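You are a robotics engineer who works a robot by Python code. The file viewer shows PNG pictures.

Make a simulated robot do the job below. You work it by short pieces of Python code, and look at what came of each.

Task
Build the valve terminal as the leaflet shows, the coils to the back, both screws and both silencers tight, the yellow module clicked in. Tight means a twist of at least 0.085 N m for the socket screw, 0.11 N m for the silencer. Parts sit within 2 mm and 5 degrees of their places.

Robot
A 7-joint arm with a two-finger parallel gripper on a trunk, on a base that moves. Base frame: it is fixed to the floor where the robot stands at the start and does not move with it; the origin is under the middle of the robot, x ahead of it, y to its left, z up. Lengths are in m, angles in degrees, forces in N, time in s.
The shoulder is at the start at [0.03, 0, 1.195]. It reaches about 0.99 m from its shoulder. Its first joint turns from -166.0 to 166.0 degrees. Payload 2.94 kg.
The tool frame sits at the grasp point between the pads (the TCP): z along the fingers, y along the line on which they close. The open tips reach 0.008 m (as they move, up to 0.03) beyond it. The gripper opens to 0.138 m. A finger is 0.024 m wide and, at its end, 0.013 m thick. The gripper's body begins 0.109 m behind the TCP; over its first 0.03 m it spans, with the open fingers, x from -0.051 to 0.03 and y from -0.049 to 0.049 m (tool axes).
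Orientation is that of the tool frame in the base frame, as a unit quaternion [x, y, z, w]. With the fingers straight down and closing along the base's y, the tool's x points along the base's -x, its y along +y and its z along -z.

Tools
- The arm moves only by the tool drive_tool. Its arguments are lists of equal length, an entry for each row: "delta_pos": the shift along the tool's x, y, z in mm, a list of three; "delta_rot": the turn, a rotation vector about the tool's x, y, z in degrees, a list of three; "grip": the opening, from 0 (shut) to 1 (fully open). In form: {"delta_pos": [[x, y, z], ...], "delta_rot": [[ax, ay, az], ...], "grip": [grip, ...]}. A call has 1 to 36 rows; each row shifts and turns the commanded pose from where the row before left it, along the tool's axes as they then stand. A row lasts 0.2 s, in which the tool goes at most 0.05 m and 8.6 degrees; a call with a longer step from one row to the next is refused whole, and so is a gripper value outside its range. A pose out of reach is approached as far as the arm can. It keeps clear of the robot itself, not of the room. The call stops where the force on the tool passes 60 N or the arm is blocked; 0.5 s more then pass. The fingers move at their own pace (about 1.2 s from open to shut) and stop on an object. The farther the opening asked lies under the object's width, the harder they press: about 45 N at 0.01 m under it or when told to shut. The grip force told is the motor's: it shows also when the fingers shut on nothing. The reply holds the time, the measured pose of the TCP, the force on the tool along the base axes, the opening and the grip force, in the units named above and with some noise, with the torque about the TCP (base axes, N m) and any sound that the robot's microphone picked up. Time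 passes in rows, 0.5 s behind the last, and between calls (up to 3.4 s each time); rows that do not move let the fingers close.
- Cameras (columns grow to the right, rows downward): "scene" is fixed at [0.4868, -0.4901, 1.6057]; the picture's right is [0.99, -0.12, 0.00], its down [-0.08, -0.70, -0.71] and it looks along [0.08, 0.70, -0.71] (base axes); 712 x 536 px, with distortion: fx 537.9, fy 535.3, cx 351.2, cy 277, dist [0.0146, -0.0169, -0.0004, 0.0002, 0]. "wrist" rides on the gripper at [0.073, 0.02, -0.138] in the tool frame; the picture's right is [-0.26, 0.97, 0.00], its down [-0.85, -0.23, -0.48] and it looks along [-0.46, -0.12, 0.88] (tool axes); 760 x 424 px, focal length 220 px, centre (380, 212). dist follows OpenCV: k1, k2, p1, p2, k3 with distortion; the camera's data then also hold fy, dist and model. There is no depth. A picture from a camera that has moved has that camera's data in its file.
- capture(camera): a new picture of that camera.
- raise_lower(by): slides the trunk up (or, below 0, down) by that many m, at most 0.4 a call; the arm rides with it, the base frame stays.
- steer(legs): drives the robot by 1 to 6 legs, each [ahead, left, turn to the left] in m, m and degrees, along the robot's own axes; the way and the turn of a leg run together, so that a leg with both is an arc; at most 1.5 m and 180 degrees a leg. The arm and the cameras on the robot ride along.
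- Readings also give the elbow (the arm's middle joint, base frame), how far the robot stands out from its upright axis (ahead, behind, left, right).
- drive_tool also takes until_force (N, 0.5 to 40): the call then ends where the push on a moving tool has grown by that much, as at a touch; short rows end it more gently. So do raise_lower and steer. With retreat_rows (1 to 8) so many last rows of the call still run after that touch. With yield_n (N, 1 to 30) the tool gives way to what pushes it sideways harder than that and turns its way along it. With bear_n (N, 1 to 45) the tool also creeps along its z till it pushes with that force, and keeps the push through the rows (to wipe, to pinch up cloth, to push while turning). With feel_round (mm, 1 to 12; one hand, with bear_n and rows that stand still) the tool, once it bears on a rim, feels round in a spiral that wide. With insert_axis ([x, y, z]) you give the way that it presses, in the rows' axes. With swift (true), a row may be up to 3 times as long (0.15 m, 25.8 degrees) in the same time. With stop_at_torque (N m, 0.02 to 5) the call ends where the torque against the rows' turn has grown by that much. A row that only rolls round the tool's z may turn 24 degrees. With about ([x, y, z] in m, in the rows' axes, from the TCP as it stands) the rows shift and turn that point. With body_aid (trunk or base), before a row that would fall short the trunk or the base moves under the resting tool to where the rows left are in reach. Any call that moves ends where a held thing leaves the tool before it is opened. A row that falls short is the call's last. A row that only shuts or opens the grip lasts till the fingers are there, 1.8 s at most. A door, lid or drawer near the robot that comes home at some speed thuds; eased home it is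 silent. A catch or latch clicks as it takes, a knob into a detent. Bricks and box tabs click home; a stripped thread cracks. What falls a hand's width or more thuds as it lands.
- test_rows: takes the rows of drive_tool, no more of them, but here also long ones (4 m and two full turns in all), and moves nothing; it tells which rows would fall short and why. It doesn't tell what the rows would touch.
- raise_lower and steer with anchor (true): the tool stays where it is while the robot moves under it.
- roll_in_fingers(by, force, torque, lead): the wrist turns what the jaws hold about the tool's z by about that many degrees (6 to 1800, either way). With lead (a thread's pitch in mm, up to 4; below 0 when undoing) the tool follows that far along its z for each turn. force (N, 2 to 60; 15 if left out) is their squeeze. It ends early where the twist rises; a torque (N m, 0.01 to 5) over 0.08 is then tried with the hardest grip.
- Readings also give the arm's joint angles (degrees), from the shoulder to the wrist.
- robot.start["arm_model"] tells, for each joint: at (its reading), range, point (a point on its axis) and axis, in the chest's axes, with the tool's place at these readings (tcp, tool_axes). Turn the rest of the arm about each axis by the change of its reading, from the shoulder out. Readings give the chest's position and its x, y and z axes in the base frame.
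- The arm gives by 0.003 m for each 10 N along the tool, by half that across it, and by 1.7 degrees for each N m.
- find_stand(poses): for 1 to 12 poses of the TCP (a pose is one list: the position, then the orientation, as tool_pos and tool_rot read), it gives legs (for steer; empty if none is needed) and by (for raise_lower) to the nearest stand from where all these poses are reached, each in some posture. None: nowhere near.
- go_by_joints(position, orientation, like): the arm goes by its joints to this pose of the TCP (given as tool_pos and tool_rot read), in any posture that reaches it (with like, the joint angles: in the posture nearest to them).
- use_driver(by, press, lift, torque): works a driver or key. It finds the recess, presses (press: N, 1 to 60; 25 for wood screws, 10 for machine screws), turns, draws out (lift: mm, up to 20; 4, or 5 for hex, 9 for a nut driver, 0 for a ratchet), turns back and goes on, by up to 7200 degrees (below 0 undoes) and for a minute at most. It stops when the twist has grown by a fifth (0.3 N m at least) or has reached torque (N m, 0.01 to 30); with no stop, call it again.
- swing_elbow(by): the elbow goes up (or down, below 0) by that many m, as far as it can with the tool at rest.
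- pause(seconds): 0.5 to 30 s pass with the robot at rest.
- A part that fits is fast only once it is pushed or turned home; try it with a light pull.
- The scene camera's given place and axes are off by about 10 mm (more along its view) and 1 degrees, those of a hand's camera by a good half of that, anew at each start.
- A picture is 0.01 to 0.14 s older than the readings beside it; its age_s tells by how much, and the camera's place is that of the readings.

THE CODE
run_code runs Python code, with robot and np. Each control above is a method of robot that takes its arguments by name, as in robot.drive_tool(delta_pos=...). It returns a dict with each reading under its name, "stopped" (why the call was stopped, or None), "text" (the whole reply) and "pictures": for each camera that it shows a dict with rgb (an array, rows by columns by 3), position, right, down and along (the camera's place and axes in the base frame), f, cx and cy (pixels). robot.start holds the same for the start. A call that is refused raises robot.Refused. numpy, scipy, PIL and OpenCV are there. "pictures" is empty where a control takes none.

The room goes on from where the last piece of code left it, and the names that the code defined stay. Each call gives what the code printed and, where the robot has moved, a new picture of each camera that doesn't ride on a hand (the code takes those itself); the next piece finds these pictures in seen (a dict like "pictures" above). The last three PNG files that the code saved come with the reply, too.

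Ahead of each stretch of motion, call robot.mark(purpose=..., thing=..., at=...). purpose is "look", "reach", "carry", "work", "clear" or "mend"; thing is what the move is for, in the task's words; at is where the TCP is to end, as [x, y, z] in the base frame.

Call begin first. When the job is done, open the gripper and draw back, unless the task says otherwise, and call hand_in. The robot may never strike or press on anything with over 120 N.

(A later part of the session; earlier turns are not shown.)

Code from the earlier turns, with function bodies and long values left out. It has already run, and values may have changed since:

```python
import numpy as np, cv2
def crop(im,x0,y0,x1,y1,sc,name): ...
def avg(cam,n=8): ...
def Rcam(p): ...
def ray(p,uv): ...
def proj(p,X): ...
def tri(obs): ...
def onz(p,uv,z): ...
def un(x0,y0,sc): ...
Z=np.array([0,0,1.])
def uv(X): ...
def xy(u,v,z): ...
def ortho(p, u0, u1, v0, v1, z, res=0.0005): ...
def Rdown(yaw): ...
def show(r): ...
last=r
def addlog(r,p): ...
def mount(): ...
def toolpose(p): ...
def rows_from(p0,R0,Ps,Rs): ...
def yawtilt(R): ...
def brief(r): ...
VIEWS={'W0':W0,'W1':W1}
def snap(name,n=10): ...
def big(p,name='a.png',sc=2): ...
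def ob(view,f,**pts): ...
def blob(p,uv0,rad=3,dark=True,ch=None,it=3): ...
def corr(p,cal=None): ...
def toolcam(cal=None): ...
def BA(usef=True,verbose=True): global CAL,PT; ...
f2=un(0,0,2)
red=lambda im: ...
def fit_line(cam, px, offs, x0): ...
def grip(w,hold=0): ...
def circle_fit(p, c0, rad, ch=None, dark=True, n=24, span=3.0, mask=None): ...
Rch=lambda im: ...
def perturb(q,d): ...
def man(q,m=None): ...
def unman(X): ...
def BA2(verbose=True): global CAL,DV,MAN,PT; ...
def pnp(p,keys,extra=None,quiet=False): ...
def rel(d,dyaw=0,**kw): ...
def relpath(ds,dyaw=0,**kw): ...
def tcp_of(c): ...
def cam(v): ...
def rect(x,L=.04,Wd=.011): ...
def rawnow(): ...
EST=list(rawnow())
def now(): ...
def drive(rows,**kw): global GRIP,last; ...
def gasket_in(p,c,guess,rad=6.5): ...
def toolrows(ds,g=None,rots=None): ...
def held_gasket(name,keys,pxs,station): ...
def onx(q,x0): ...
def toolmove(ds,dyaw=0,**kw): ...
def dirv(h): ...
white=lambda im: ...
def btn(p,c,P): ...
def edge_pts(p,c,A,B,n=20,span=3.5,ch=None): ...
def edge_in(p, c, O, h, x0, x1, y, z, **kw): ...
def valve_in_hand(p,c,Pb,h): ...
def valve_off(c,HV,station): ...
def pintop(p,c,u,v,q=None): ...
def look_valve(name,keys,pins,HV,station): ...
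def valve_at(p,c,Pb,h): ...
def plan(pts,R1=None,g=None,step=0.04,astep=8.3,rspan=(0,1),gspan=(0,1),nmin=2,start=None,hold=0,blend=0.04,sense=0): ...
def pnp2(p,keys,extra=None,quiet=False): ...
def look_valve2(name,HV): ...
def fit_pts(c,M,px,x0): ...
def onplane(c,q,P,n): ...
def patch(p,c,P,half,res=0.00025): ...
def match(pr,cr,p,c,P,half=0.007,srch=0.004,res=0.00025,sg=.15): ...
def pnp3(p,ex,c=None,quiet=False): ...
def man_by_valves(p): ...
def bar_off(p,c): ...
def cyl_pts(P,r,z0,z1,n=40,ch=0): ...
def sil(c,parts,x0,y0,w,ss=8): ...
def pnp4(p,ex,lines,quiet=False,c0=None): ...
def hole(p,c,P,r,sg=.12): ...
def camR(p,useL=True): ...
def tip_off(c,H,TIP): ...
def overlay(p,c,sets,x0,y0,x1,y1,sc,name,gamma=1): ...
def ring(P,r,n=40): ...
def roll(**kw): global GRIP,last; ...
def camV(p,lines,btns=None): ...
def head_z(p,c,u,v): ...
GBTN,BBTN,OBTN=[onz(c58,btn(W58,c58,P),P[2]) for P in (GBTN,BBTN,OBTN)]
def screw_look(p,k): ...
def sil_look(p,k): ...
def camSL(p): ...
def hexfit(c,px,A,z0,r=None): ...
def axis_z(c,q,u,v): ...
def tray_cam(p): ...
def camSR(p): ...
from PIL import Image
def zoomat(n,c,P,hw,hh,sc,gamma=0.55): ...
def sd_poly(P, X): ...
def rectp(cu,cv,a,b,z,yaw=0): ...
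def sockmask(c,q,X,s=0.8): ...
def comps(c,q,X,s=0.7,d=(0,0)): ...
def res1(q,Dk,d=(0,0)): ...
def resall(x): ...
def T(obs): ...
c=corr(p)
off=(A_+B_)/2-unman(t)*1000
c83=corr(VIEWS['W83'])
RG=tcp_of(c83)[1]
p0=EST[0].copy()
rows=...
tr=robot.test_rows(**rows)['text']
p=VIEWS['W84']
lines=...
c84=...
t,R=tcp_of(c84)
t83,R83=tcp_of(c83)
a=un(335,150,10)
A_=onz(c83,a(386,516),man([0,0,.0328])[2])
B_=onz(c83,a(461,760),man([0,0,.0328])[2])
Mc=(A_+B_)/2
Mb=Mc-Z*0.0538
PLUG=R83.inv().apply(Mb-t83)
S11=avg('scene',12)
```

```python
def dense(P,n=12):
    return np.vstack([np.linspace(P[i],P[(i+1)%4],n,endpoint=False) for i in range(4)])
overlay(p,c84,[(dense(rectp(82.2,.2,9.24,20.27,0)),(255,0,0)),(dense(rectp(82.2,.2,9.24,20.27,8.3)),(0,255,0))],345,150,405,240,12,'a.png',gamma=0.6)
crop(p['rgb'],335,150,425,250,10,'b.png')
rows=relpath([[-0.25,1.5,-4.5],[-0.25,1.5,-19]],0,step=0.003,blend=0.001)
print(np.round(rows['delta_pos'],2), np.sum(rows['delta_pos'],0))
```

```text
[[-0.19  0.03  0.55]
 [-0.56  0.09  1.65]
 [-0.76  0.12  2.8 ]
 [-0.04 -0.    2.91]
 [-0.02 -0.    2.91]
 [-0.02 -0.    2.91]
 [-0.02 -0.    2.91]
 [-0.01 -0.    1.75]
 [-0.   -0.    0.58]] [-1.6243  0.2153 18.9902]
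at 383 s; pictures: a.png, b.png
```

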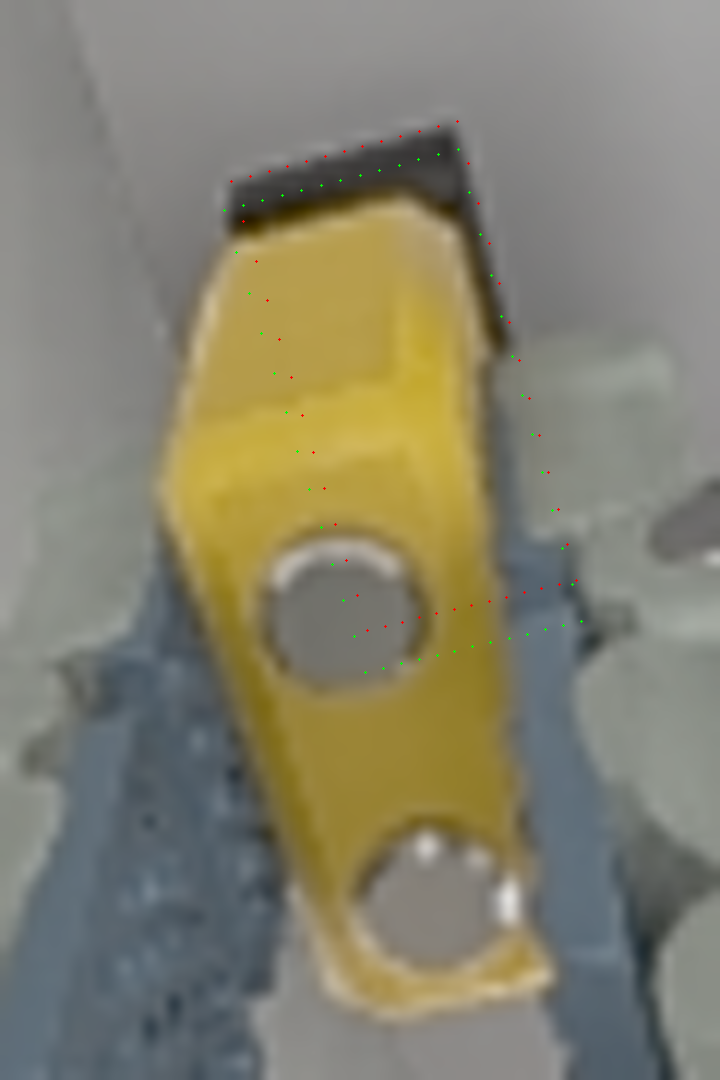

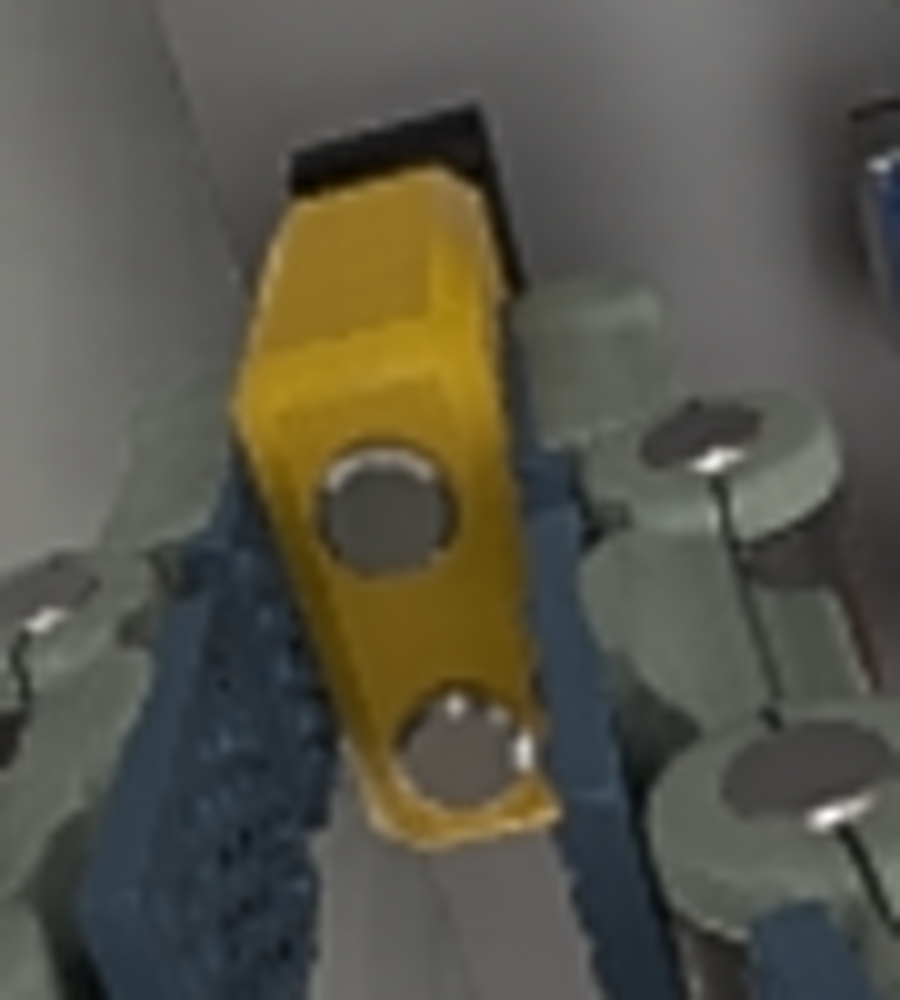

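```python
rows=relpath([[-0.15,1.5,-4.5],[-0.15,1.5,-19]],0,step=0.0025,blend=0.001)
drive(rows,until_force=5)
print(last['text'])
def plug_now(name):
    p=snap(name); c=camV(p,lines)
    if isinstance(c,tuple): c=c[0]
    t,R=tcp_of(c); print('tcp',np.round(unman(t)*1000,2),yawtilt(R),'plug',np.round(unman(t+R.apply(PLUG))*1000,2))
    crop(p['rgb'],335,150,425,250,10,'a.png')
    S=avg('scene',10); crop(S['rgb'],410,240,455,295,18,'b.png')
    return c
c85=plug_now('W85')
```

```text
t 384.8 uvz [0.7639 0.0112 0.9097] read [0.7652 0.0104 0.9112] yaw/tilt [89.86 -0.3  -0.49] F [-1.8  0.4 -0.6] M [0.02 0.12 0.01] open 0.0179 gf 39.9 stop stopped in row 7: the force on the tool changed by as much as was asked; the commanded pose now lies on the row's line, as far along as the tool got ["joints allow a turn about the tool's z of: [310.0, -130.0]", "stopped in row 7: the force on the tool changed by as much as was asked; the commanded pose now lies on the row's line, as far along as the tool got"]
clock: 384.8
tool_pos: [0.7267, 0.24, 0.9112]
tool_rot: [0.805, -0.593, 0.001, 0.005]
wrist_force: [-1.8, -0.2, -0.6]
moment: [-0.02, 0.12, 0.01]
opening: 0.0179
gripper_force: 39.9
joint angles: [14.6, 44.0, 20.3, 100.4, -22.7, 40.1, -71.4]
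elbow: [0.5212, 0.1097, 1.431]
joints allow a turn about the tool's z of: [310.0, -130.0]
trunk travel left (down, up): [-0.415, 0.039]
robot x, y, heading: [0.2167, 0.0772, 17.7]
stands out: [0.587, 0.283, 0.283, 0.283]
chest position: [0.2166, 0.0747, 1.1937]
chest axes: [[0.953, 0.3029, 0.0002], [-0.3029, 0.953, -0.0001], [-0.0002, 0.0, 1.0]]
stopped in row 7: the force on the tool changed by as much as was asked; the commanded pose now lies on the row's line, as far along as the tool got
pnp d [1.29 0.44 1.12] [-0.1  -0.08  0.03] res [0.36 0.17 0.37] lines [-0.15, 0.33, 0.11, -0.31, 0.07, -0.63, 0.0]
tcp [82.44  0.01 59.78] [89.889  -0.2149 -0.5909] plug [82.19 -0.19  7.14]
at 385 s; pictures: scene, a.png, b.png
```

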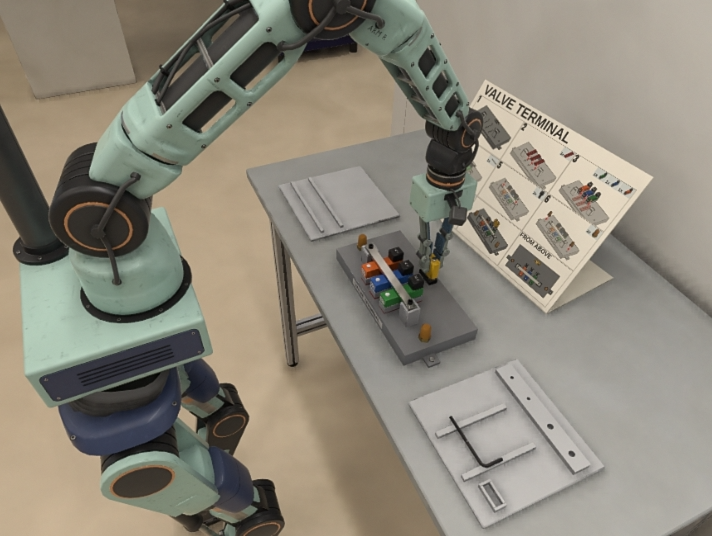

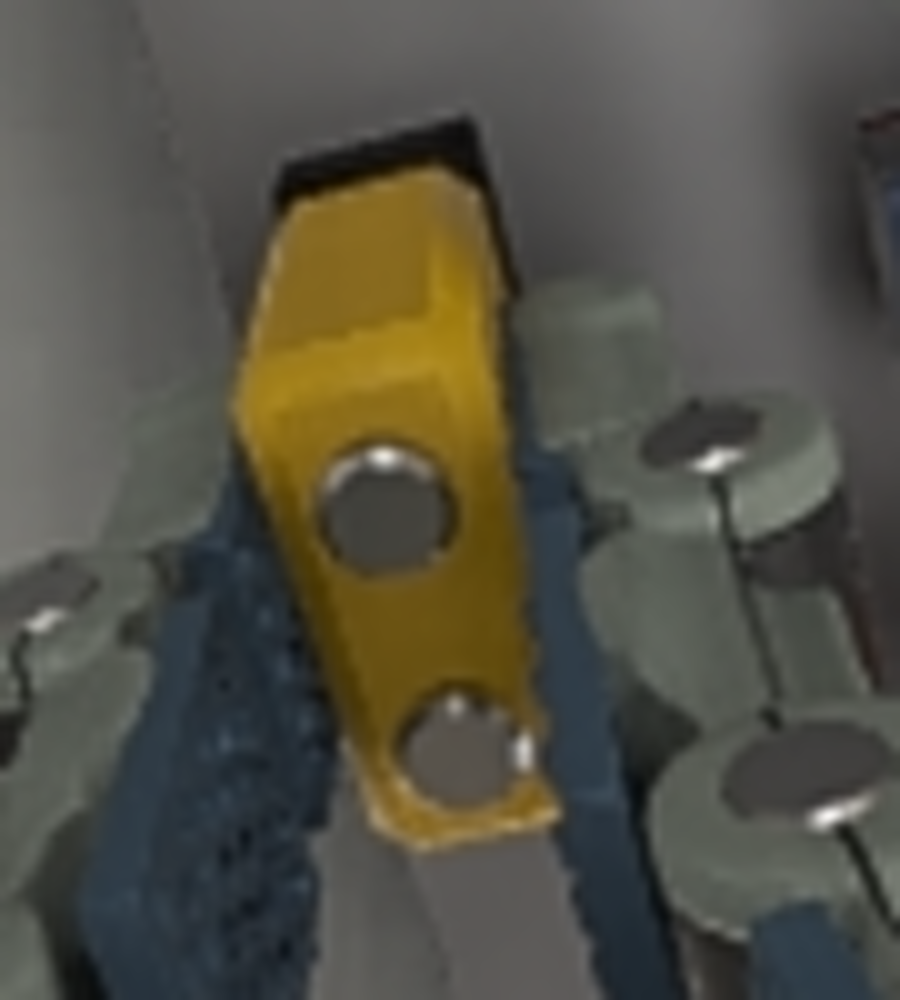

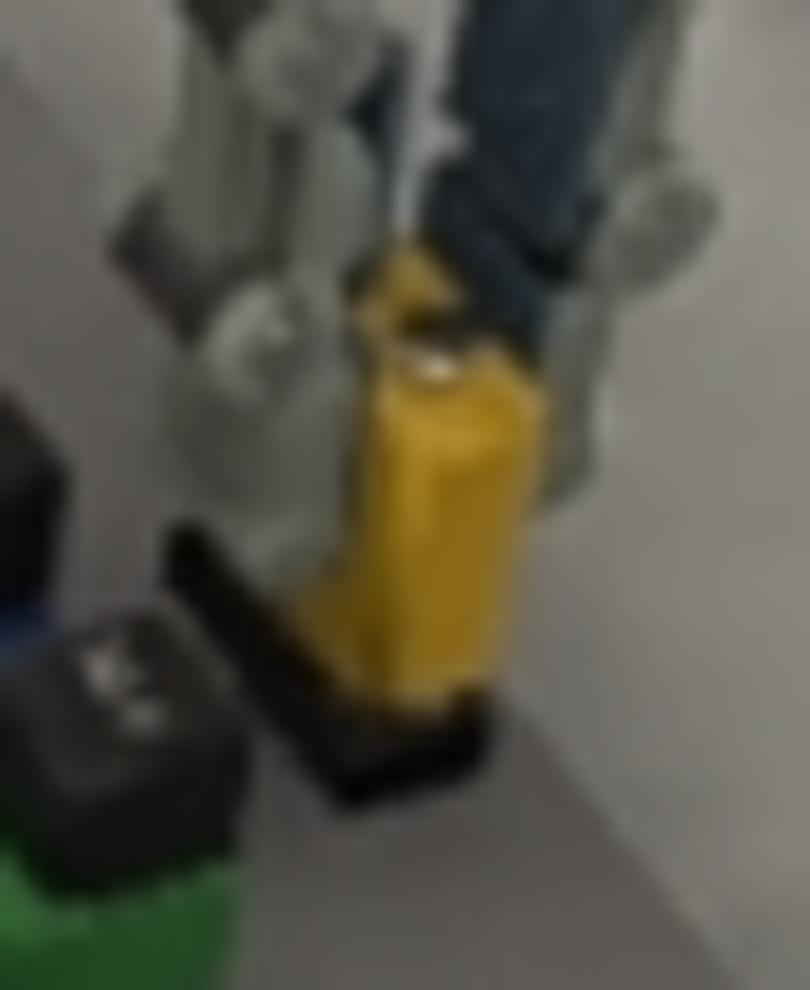

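```python
robot.mark(purpose='work',thing='yellow module',at=[float(x) for x in man([.0822,0,.0525])])
rows=rel([-0.15,0.1,-17],0,step=0.002)
drive(rows,until_force=22)
print(last['text'])
c86=plug_now('W86')
```

```text
t 387.4 uvz [0.7649 0.0114 0.9048] read [0.766  0.0097 0.9031] yaw/tilt [89.89 -0.32 -0.47] F [-3.8 -1.6  2.8] M [0.05 0.11 0.01] open 0.0179 gf 39.7 stop stopped in row 11: the force on the tool changed by as much as was asked; the commanded pose now lies on the row's line, as far along as the tool got ["joints allow a turn about the tool's z of: [310.0, -130.0]", 'heard: snap', "stopped in row 11: the force on the tool changed by as much as was asked; the commanded pose now lies on the row's line, as far along as the tool got"]
clock: 387.4
tool_pos: [0.7276, 0.2396, 0.9031]
tool_rot: [0.805, -0.593, 0.002, 0.006]
wrist_force: [-3.1, -2.7, 2.8]
moment: [0.01, 0.12, 0.01]
opening: 0.0179
gripper_force: 39.7
joint angles: [14.3, 44.7, 20.0, 100.3, -23.1, 39.6, -71.2]
elbow: [0.5194, 0.1122, 1.4317]
joints allow a turn about the tool's z of: [310.0, -130.0]
trunk travel left (down, up): [-0.415, 0.039]
robot x, y, heading: [0.2168, 0.0772, 17.7]
stands out: [0.587, 0.283, 0.283, 0.283]
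chest position: [0.2163, 0.0744, 1.1936]
chest axes: [[0.953, 0.3029, 0.0006], [-0.3029, 0.953, 0.0001], [-0.0006, -0.0003, 1.0]]
heard: snap
stopped in row 11: the force on the tool changed by as much as was asked; the commanded pose now lies on the row's line, as far along as the tool got
pnp d [0.48 0.31 0.44] [-0.13 -0.04  0.02] res [0.49 0.25 0.17] lines [-0.18, 0.4, 0.07, -0.4, 0.18, -1.2, 0.08]
tcp [82.51 -0.05 54.17] [89.9104 -0.2866 -0.5997] plug [82.19 -0.26  1.53]
at 387 s; pictures: scene, a.png, b.png
```

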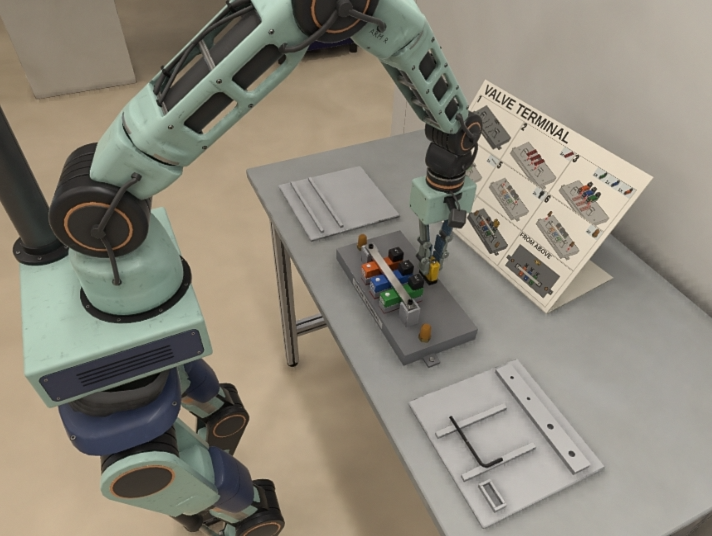

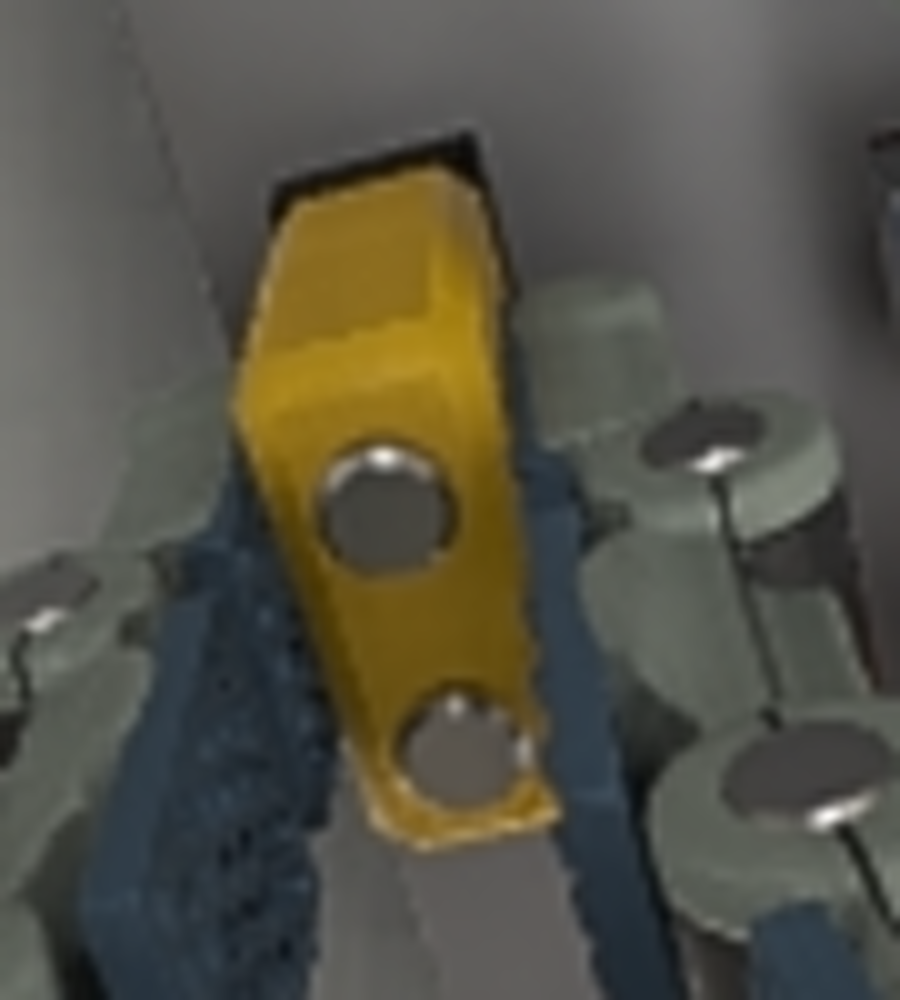

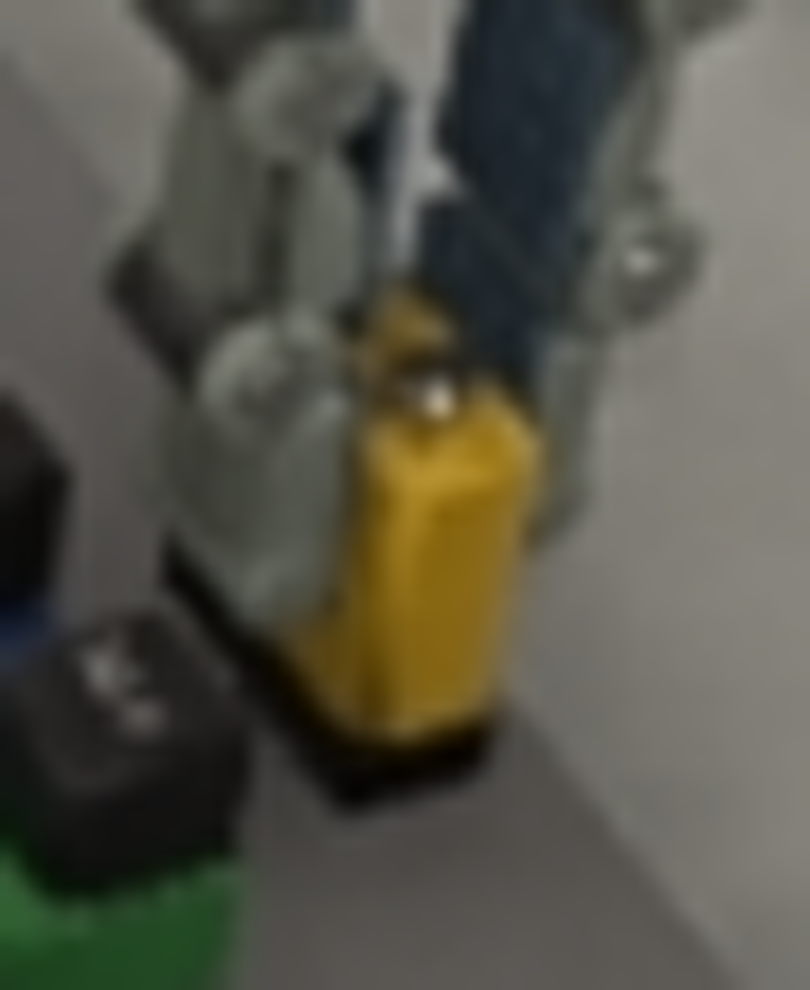

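```python
robot.mark(purpose='work',thing='yellow module',at=[float(x) for x in man([.0822,0,.055])])
drive(rel([-0.15,0,2.7],0,step=0.002,hold=2))
print(last['mean force'] if 'mean force' in last else None)
c87=plug_now('W87')
```

```text
t 388.3 uvz [0.765  0.0113 0.9048] read [0.7661 0.0097 0.9031] yaw/tilt [89.89 -0.36 -0.47] F [-2.9 -0.9 -2.8] M [0.01 0.1  0.05] open 0.0179 gf 39.6 stop None ['mean force: [-2.78, -1.8, -1.99]', "joints allow a turn about the tool's z of: [310.0, -130.0]"]
[-2.78, -1.8, -1.99]
pnp d [0.41 0.41 0.44] [-0.14 -0.04  0.03] res [0.51 0.27 0.13] lines [-0.15, 0.37, 0.05, -0.41, 0.18, -0.68, 0.03]
tcp [82.54 -0.04 54.14] [89.9128 -0.3215 -0.6105] plug [82.19 -0.26  1.5 ]
at 388 s; pictures: scene, a.png, b.png
```

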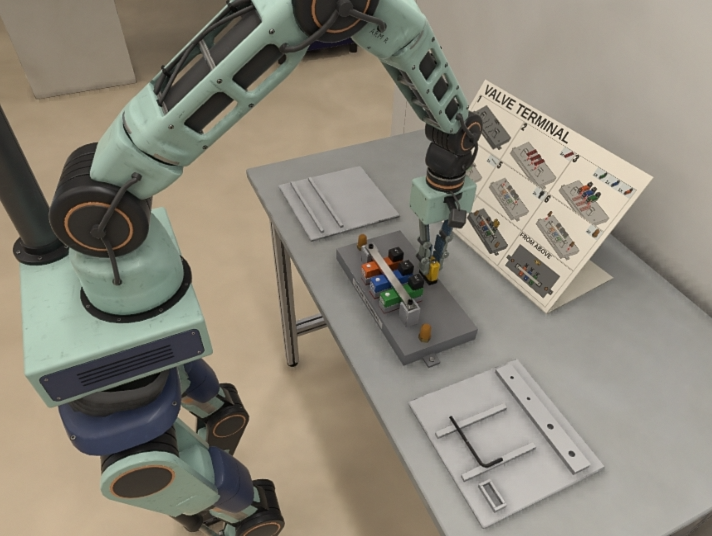

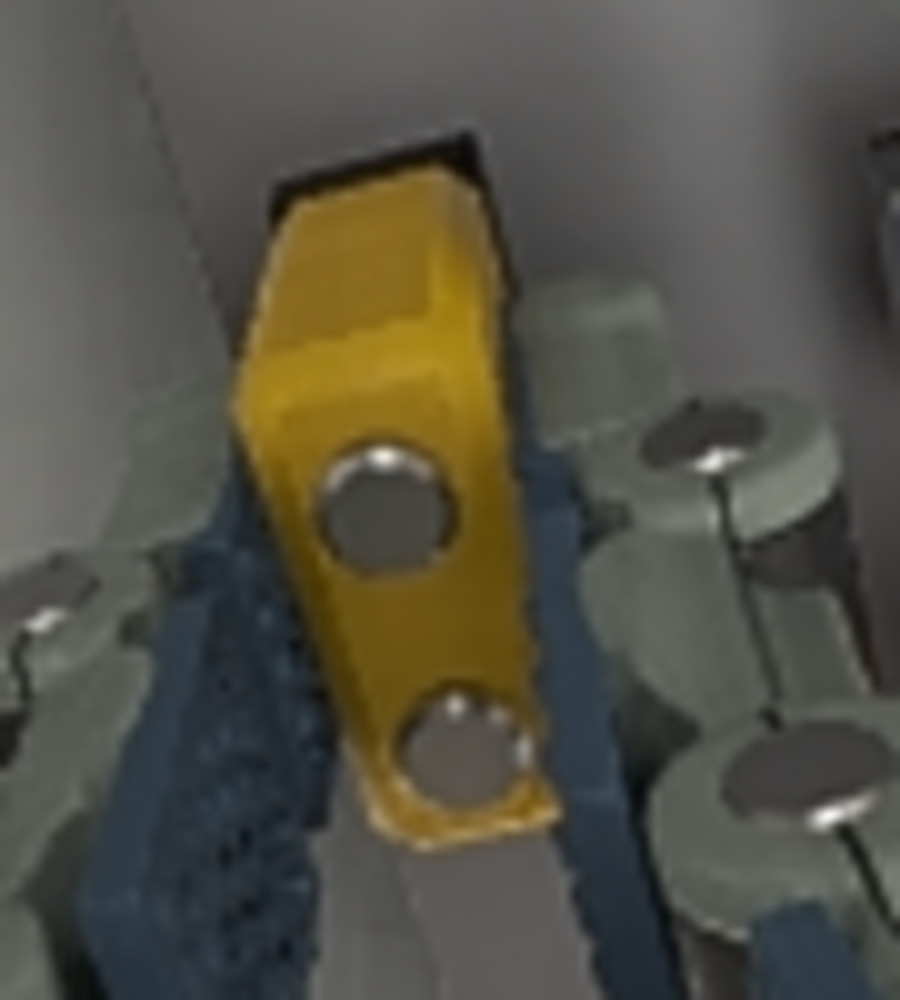

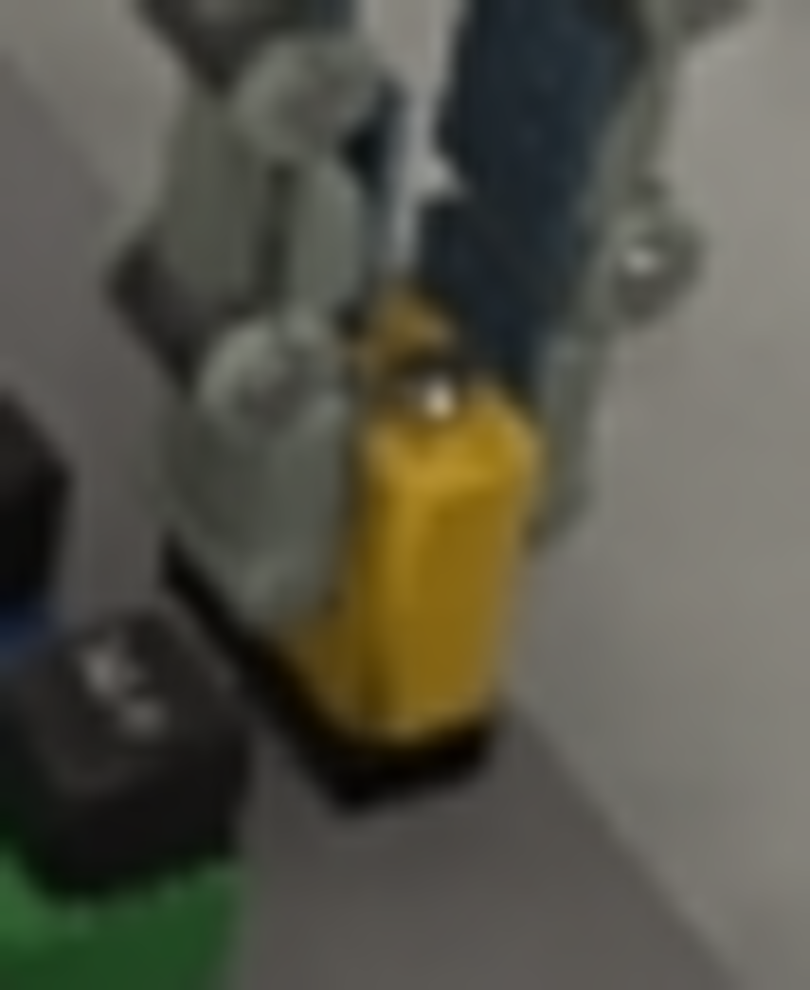

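```python
drive(rel([-0.3,0,1.5],0,step=0.002,hold=2))
c88=plug_now('W88')
```

```text
t 389.2 uvz [0.7648 0.0114 0.9048] read [0.766  0.0097 0.9031] yaw/tilt [89.87 -0.25 -0.53] F [-2.  -1.4 -5.9] M [-0.04  0.05 -0.02] open 0.0179 gf 39.9 stop None ['mean force: [-1.45, -2.39, -5.14]', "joints allow a turn about the tool's z of: [310.0, -130.0]"]
pnp d [0.44 0.43 0.5 ] [-0.16 -0.06  0.03] res [0.56 0.26 0.23] lines [-0.1, 0.43, 0.08, -0.34, 0.13, -0.65, 0.03]
tcp [82.46  0.02 54.24] [89.896  -0.1939 -0.693 ] plug [82.22 -0.28  1.6 ]
at 389 s; pictures: scene, a.png, b.png
```

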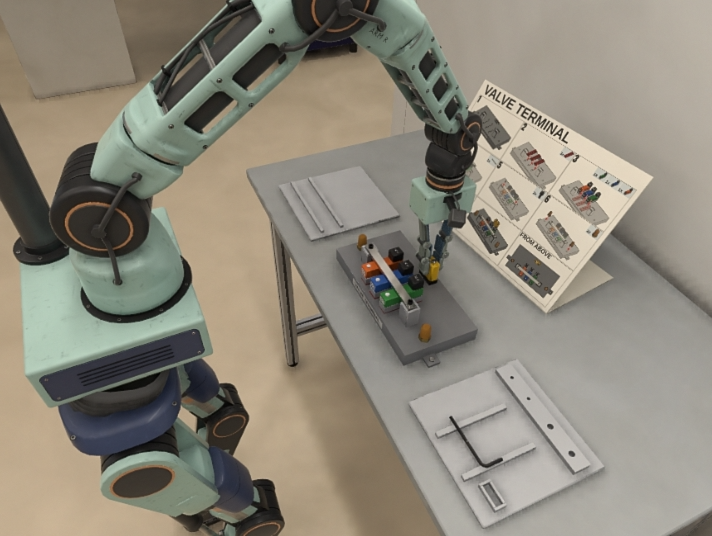

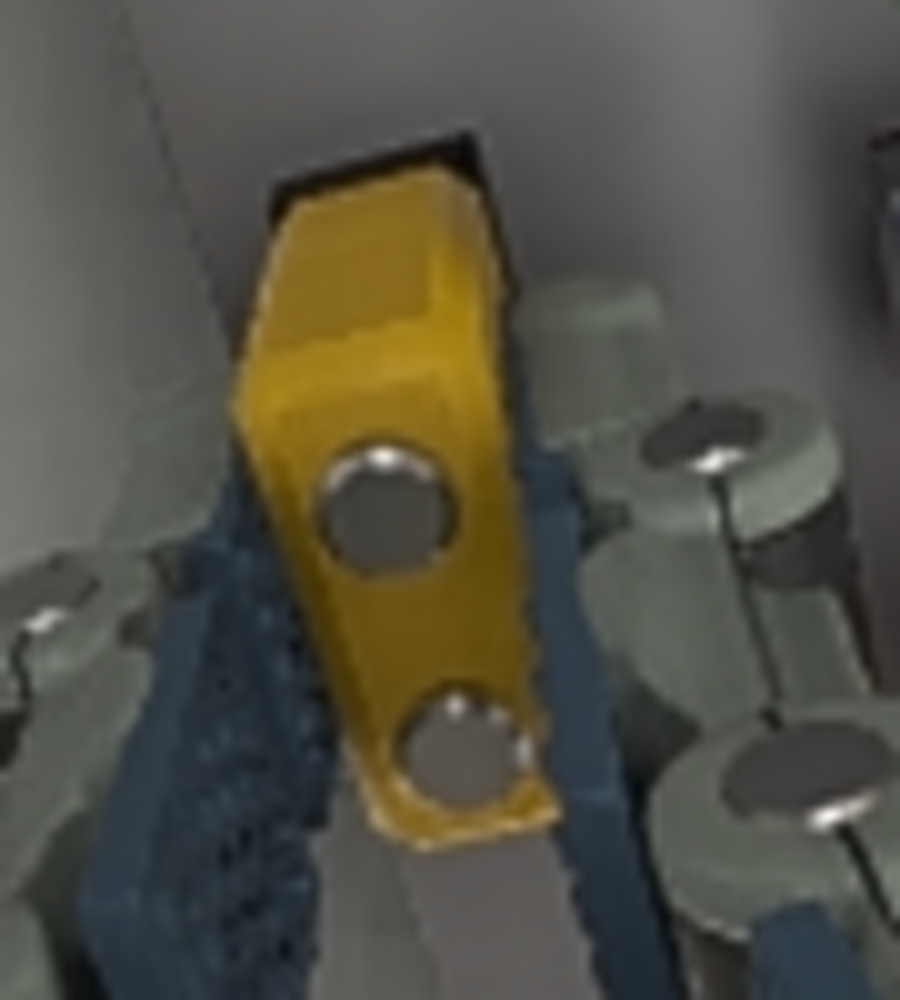

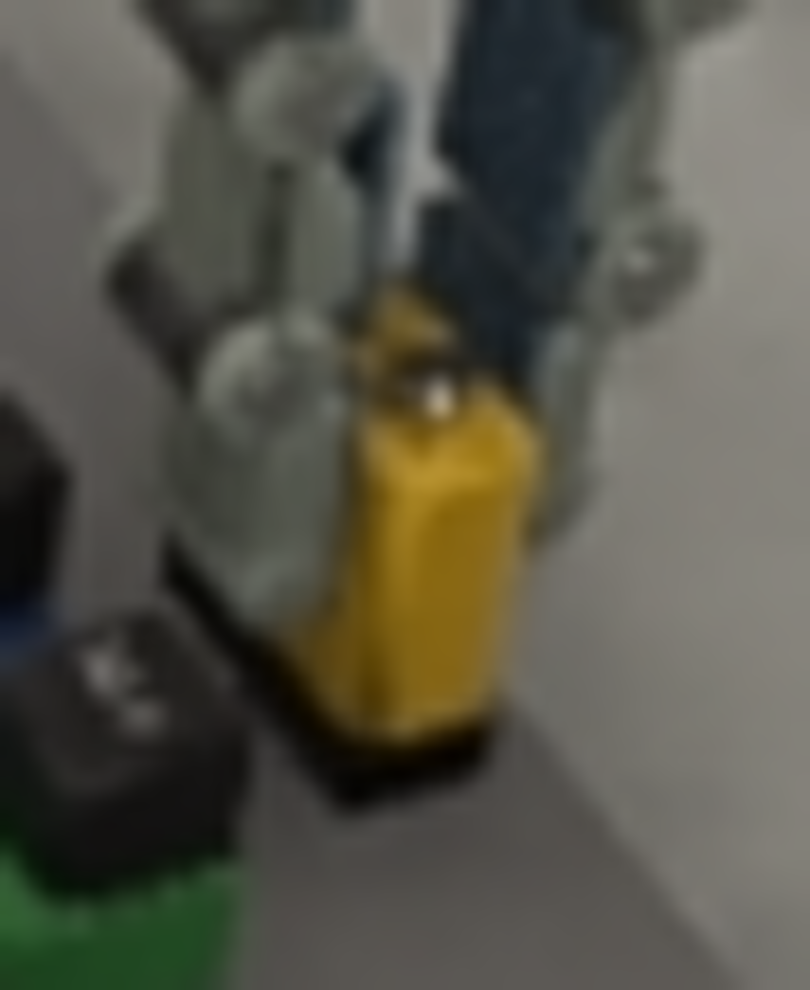

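```python
END=man([.055,-.01,.175])
robot.mark(purpose='clear',thing='yellow module',at=[float(x) for x in END])
grip(0.028)
p0=EST[0].copy()
rows=plan([p0+Z*0.065,END],None,g=0.06,step=0.03,gspan=(0.5,1.0),blend=0.025)
drive(rows)
p=snap('W89'); big(p,'a.png')
S12=avg('scene',14); crop(S12['rgb'],325,215,490,380,7,'b.png')
```

```text
t 390.2 uvz [0.7638 0.0121 0.9049] read [0.7662 0.0098 0.9032] yaw/tilt [89.9  -0.22 -0.46] F [-0.9  0.5 -0.1] M [-0.03  0.02  0.04] open 0.0276 gf 0.1 stop None ['mean force: [-0.4, -0.93, -0.53]', "joints allow a turn about the tool's z of: [310.0, -130.0]"]
t 392.0 uvz [0.7377 0.0012 1.0282] read [0.7393 0.0009 1.0264] yaw/tilt [89.85  0.29 -0.44] F [-0.1 -0.5  0.3] M [ 0.02 -0.01  0.  ] open 0.06 gf 0.1 stop None ["joints allow a turn about the tool's z of: [310.0, -130.0]"]
at 392 s; pictures: scene, a.png, b.png
```

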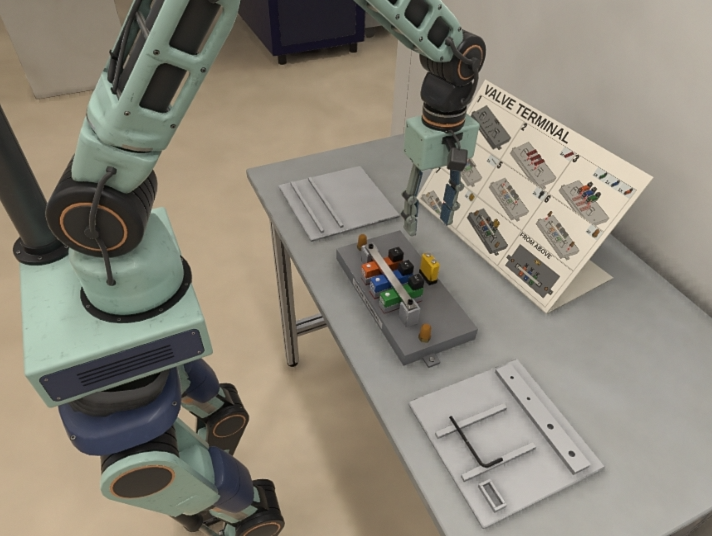

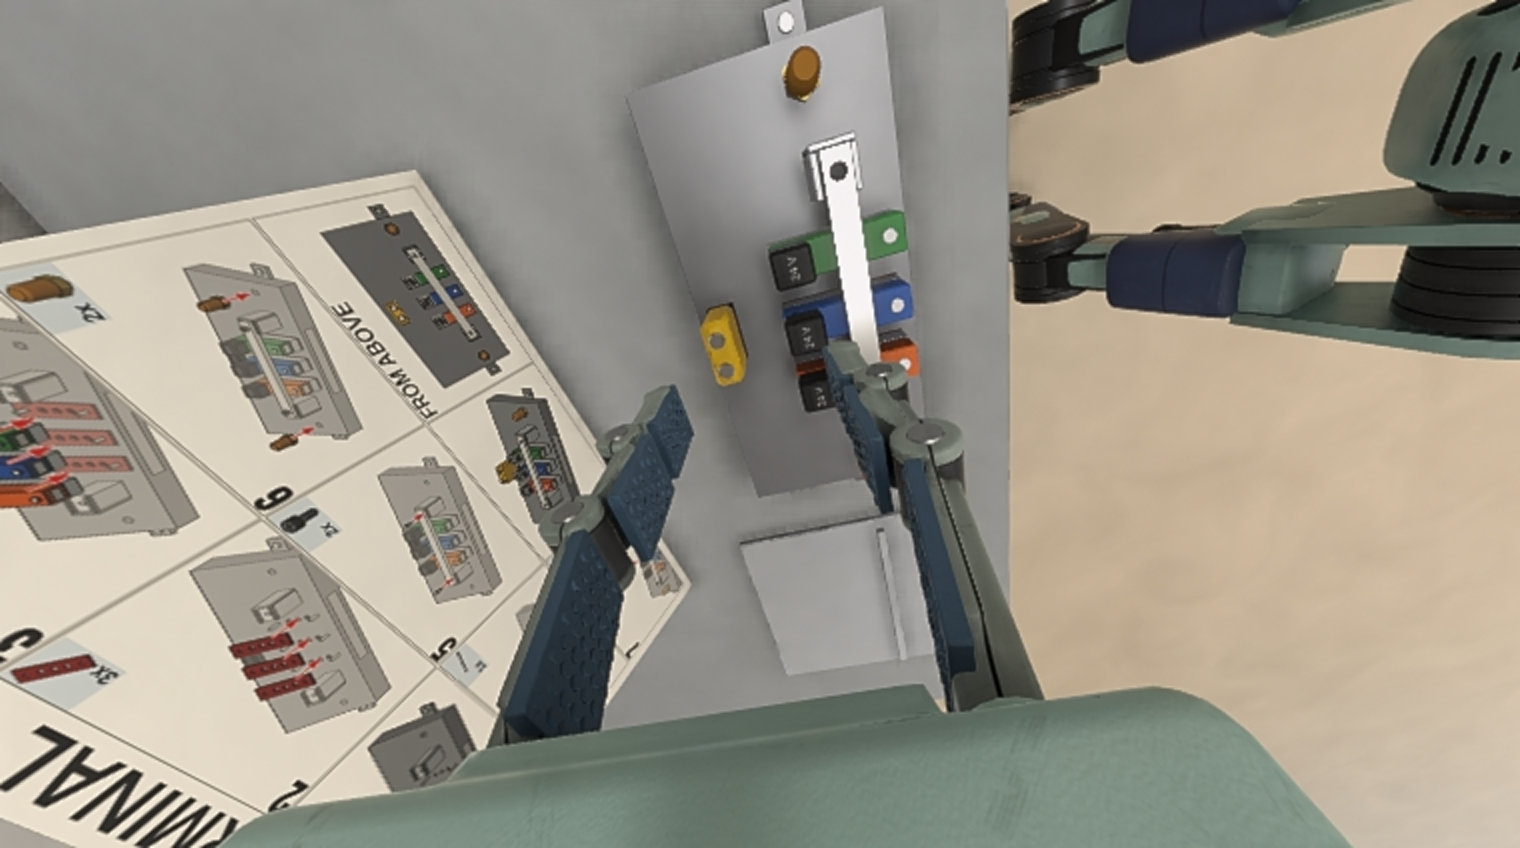

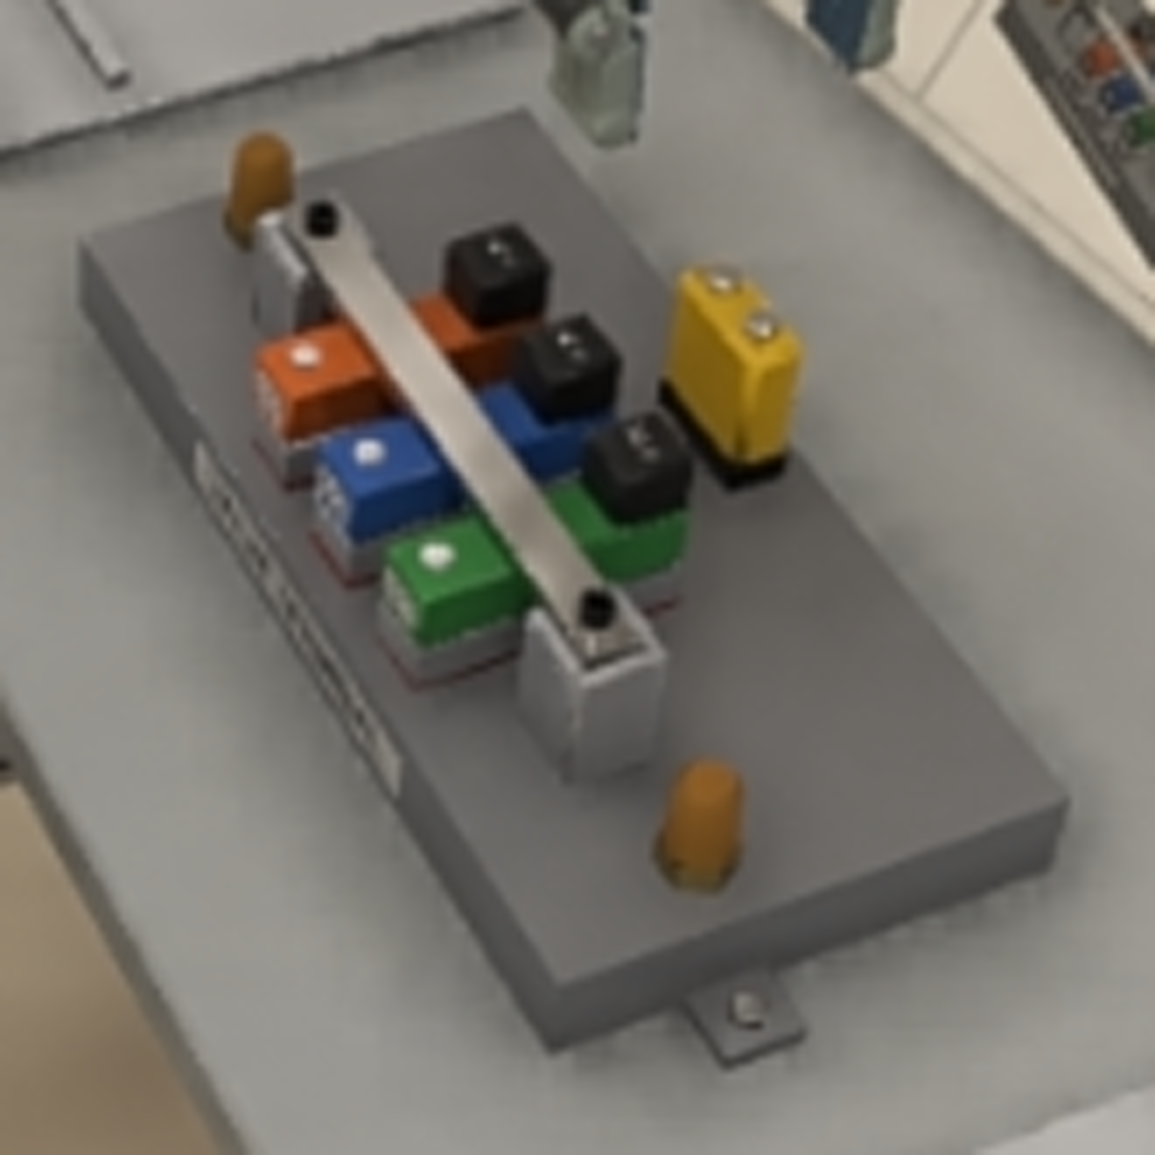

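```python
cS=corr(S12); s=un(325,215,7); c89=corr(VIEWS['W89'])
for nm,ps,pw in (('cap R',s(763,323),f2(717,341)),('cap L',s(722,278),f2(726,370)),('green btn',s(436,553),f2(890,236)),('blue btn',s(369,451),f2(897,305)),('orange btn',s(306,354),f2(905,364)),('screw R',s(598,600),f2(838,170)),('sil R top',s(716,778),f2(804,61))):
    print(nm,end=' '); T([(cS,ps),(c89,pw)])
print('screw L',end=' '); T([(cS,s(322,211)),(c84,f2(993,517))])
print('sil L',end=' '); T([(cS,s(263,146)),(c84,f2(967,566))])
print([np.round(unman(b)*1000,1) if np.linalg.norm(b)>0.5 else b for b in (GBTN,BBTN,OBTN)])
crop(S12['rgb'],410,240,455,295,18,'a.png')
```

```text
cap R [ 81.2 -10.7  54.6] ([np.float64(0.22512882727930125), np.float64(0.3492503565546849)],)
cap L [81.   9.3 54.1] ([np.float64(0.1488609812759528), np.float64(0.22524103430727171)],)
green btn [-31.2 -40.6  40.4] ([np.float64(0.03527910025613309), np.float64(0.05532102340849912)],)
blue btn [-30.6  -0.3  40.2] ([np.float64(0.06263601242904376), np.float64(0.09434643087452883)],)
orange btn [-30.7  38.5  41.8] ([np.float64(0.1780838526526336), np.float64(0.26122702058293856)],)
screw R [ -6.6 -80.5  51.8] ([np.float64(0.08432421174311701), np.float64(0.14316447614415032)],)
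sil R top [  -0.4 -131.7   35.8] ([np.float64(0.23025030080143297), np.float64(0.40292261669913926)],)
screw L [-6.1 79.6 50.6] ([np.float64(0.24449433124624334), np.float64(0.5645760038026336)],)
sil L [ -0.1 129.3  32.1] ([np.float64(0.5850504034516507), np.float64(1.1927471025325245)],)
[array([-30.8, -40.5,  39.5]), array([-30.1,   0.6,  39.5]), array([-30.3,  40.4,  39.6])]
at 392 s; pictures: a.png
```

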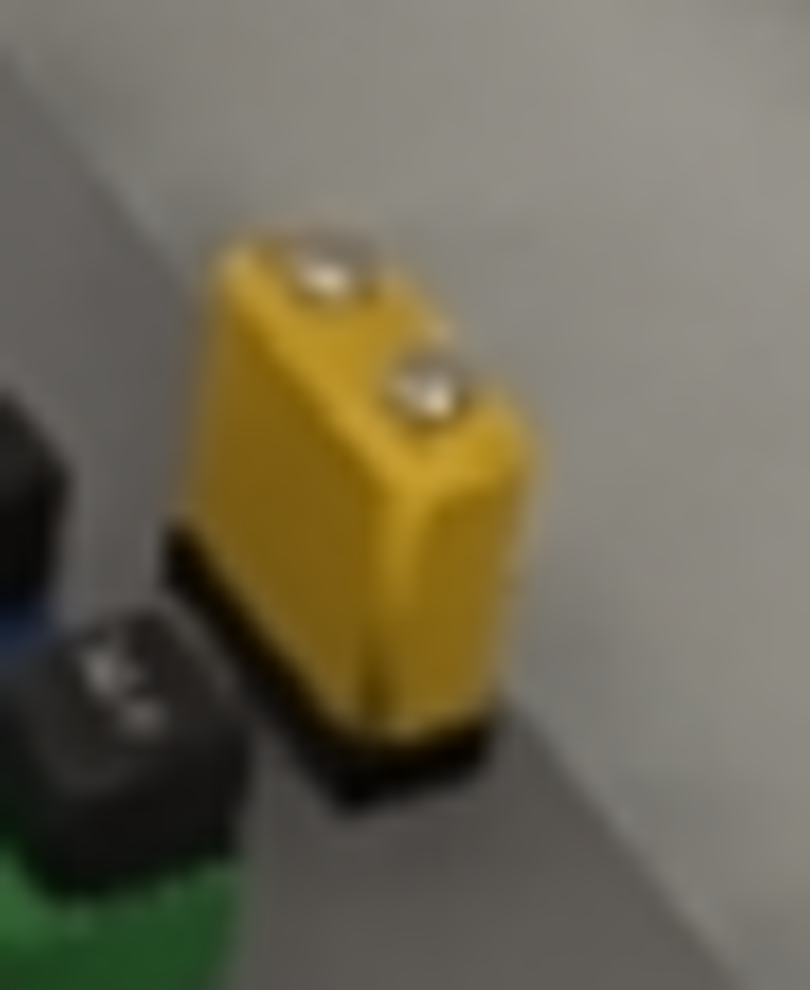

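```python
p=VIEWS['W89']
L89=[([.0997,-.14,0],[.0997,-.03,0]),([.0997,.05,0],[.0997,.14,0]),([-.0495,-.14,0],[-.0495,-.07,0]),([.095,-.1498,0],[.02,-.1498,0]),([-.02,-.1498,0],[-.045,-.1498,0]),([.095,.1498,0],[.03,.1498,0])]
c89=camV(p,L89,btns=[GBTN,BBTN])
if isinstance(c89,tuple): c89=c89[0]
from PIL import ImageDraw
def ov(p,c,P,hw,sc,sets,gamma=0.8):
    x,y=np.ravel(proj(c,man(P))); x0=int(x-hw);y0=int(y-hw)
    im=np.clip(255*(np.asarray(p['rgbf'],float)/255)**gamma,0,255).astype(np.uint8)
    I=Image.fromarray(im).crop((x0,y0,x0+2*hw,y0+2*hw)).resize((2*hw*sc,2*hw*sc),Image.BICUBIC); d=ImageDraw.Draw(I)
    for pts,col in sets:
        for q in proj(c,pts):
            X=(q[0]-x0+.5)*sc;Y=(q[1]-y0+.5)*sc; d.ellipse([X-1,Y-1,X+1,Y+1],fill=col)
    return I
def sil(v): return [(ring(man([0,v,.032]),.0055),(0,255,255)),(ring(man([0,v,.0]),.0095),(255,0,255))]
L80=[([-.0495,-.14,0],[-.0495,-.08,0]),([-.0495,.08,0],[-.0495,.14,0]),([-.045,-.1498,0],[-.015,-.1498,0]),([.0997,-.14,0],[.0997,-.09,0]),([.0997,.07,0],[.0997,.14,0])]
c80=camV(VIEWS['W80'],L80)
if isinstance(c80,tuple): c80=c80[0]
ims=[ov(S12,cS,[0,-.13,.016],20,12,sil(-.13)),ov(p,c89,[0,-.13,.016],20,12,sil(-.13)),ov(VIEWS['W80'],c80,[0,-.13,.016],20,12,sil(-.13)),ov(S12,cS,[0,.13,.016],20,12,sil(.13)),ov(VIEWS['W84'],c84,[0,.13,.016],20,12,sil(.13))]
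Wd=Image.new('RGB',(3*480,960))
for i,I in enumerate(ims): Wd.paste(I,((i%3)*480,(i//3)*480))
Wd.save('a.png')
```

```text
pnp d [ 0.85  0.84 -0.38] [-0.08 -0.05  0.07] res [0.5  0.36] lines [-0.38, 0.31, 0.03, 0.08, -0.11, 0.14]
pnp d [ 1.42 -0.68  0.01] [-0.04 -0.03 -0.14] res [0.87 0.75 1.22] lines [-0.13, -0.62, -0.06, 0.02, 0.12]
at 392 s; pictures: a.png
```

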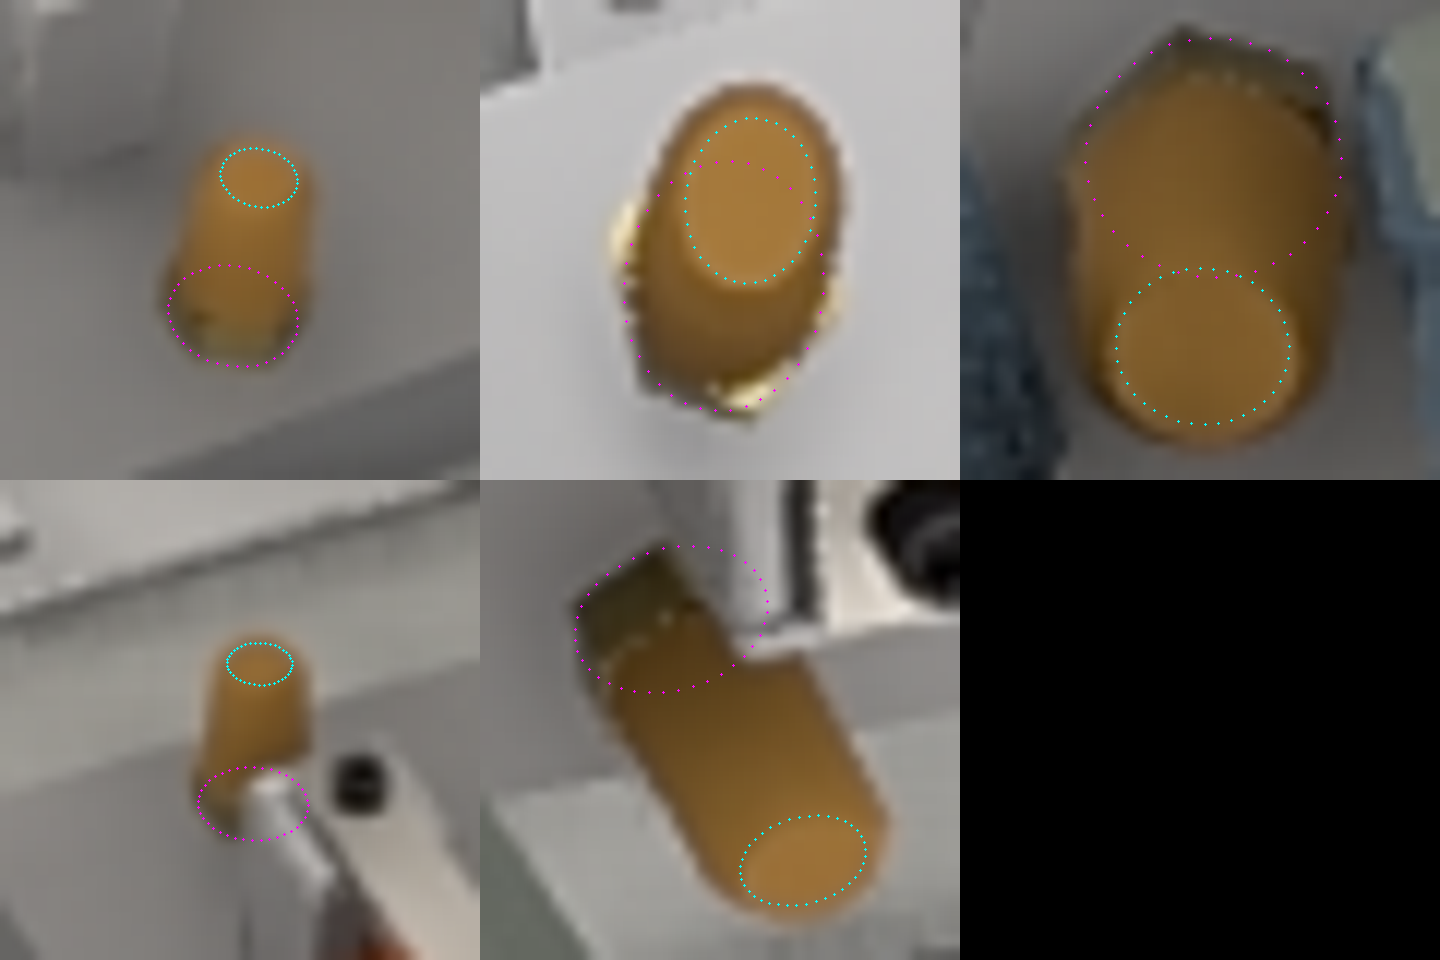

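Request:
hand_in()

```text
Handed in.
```

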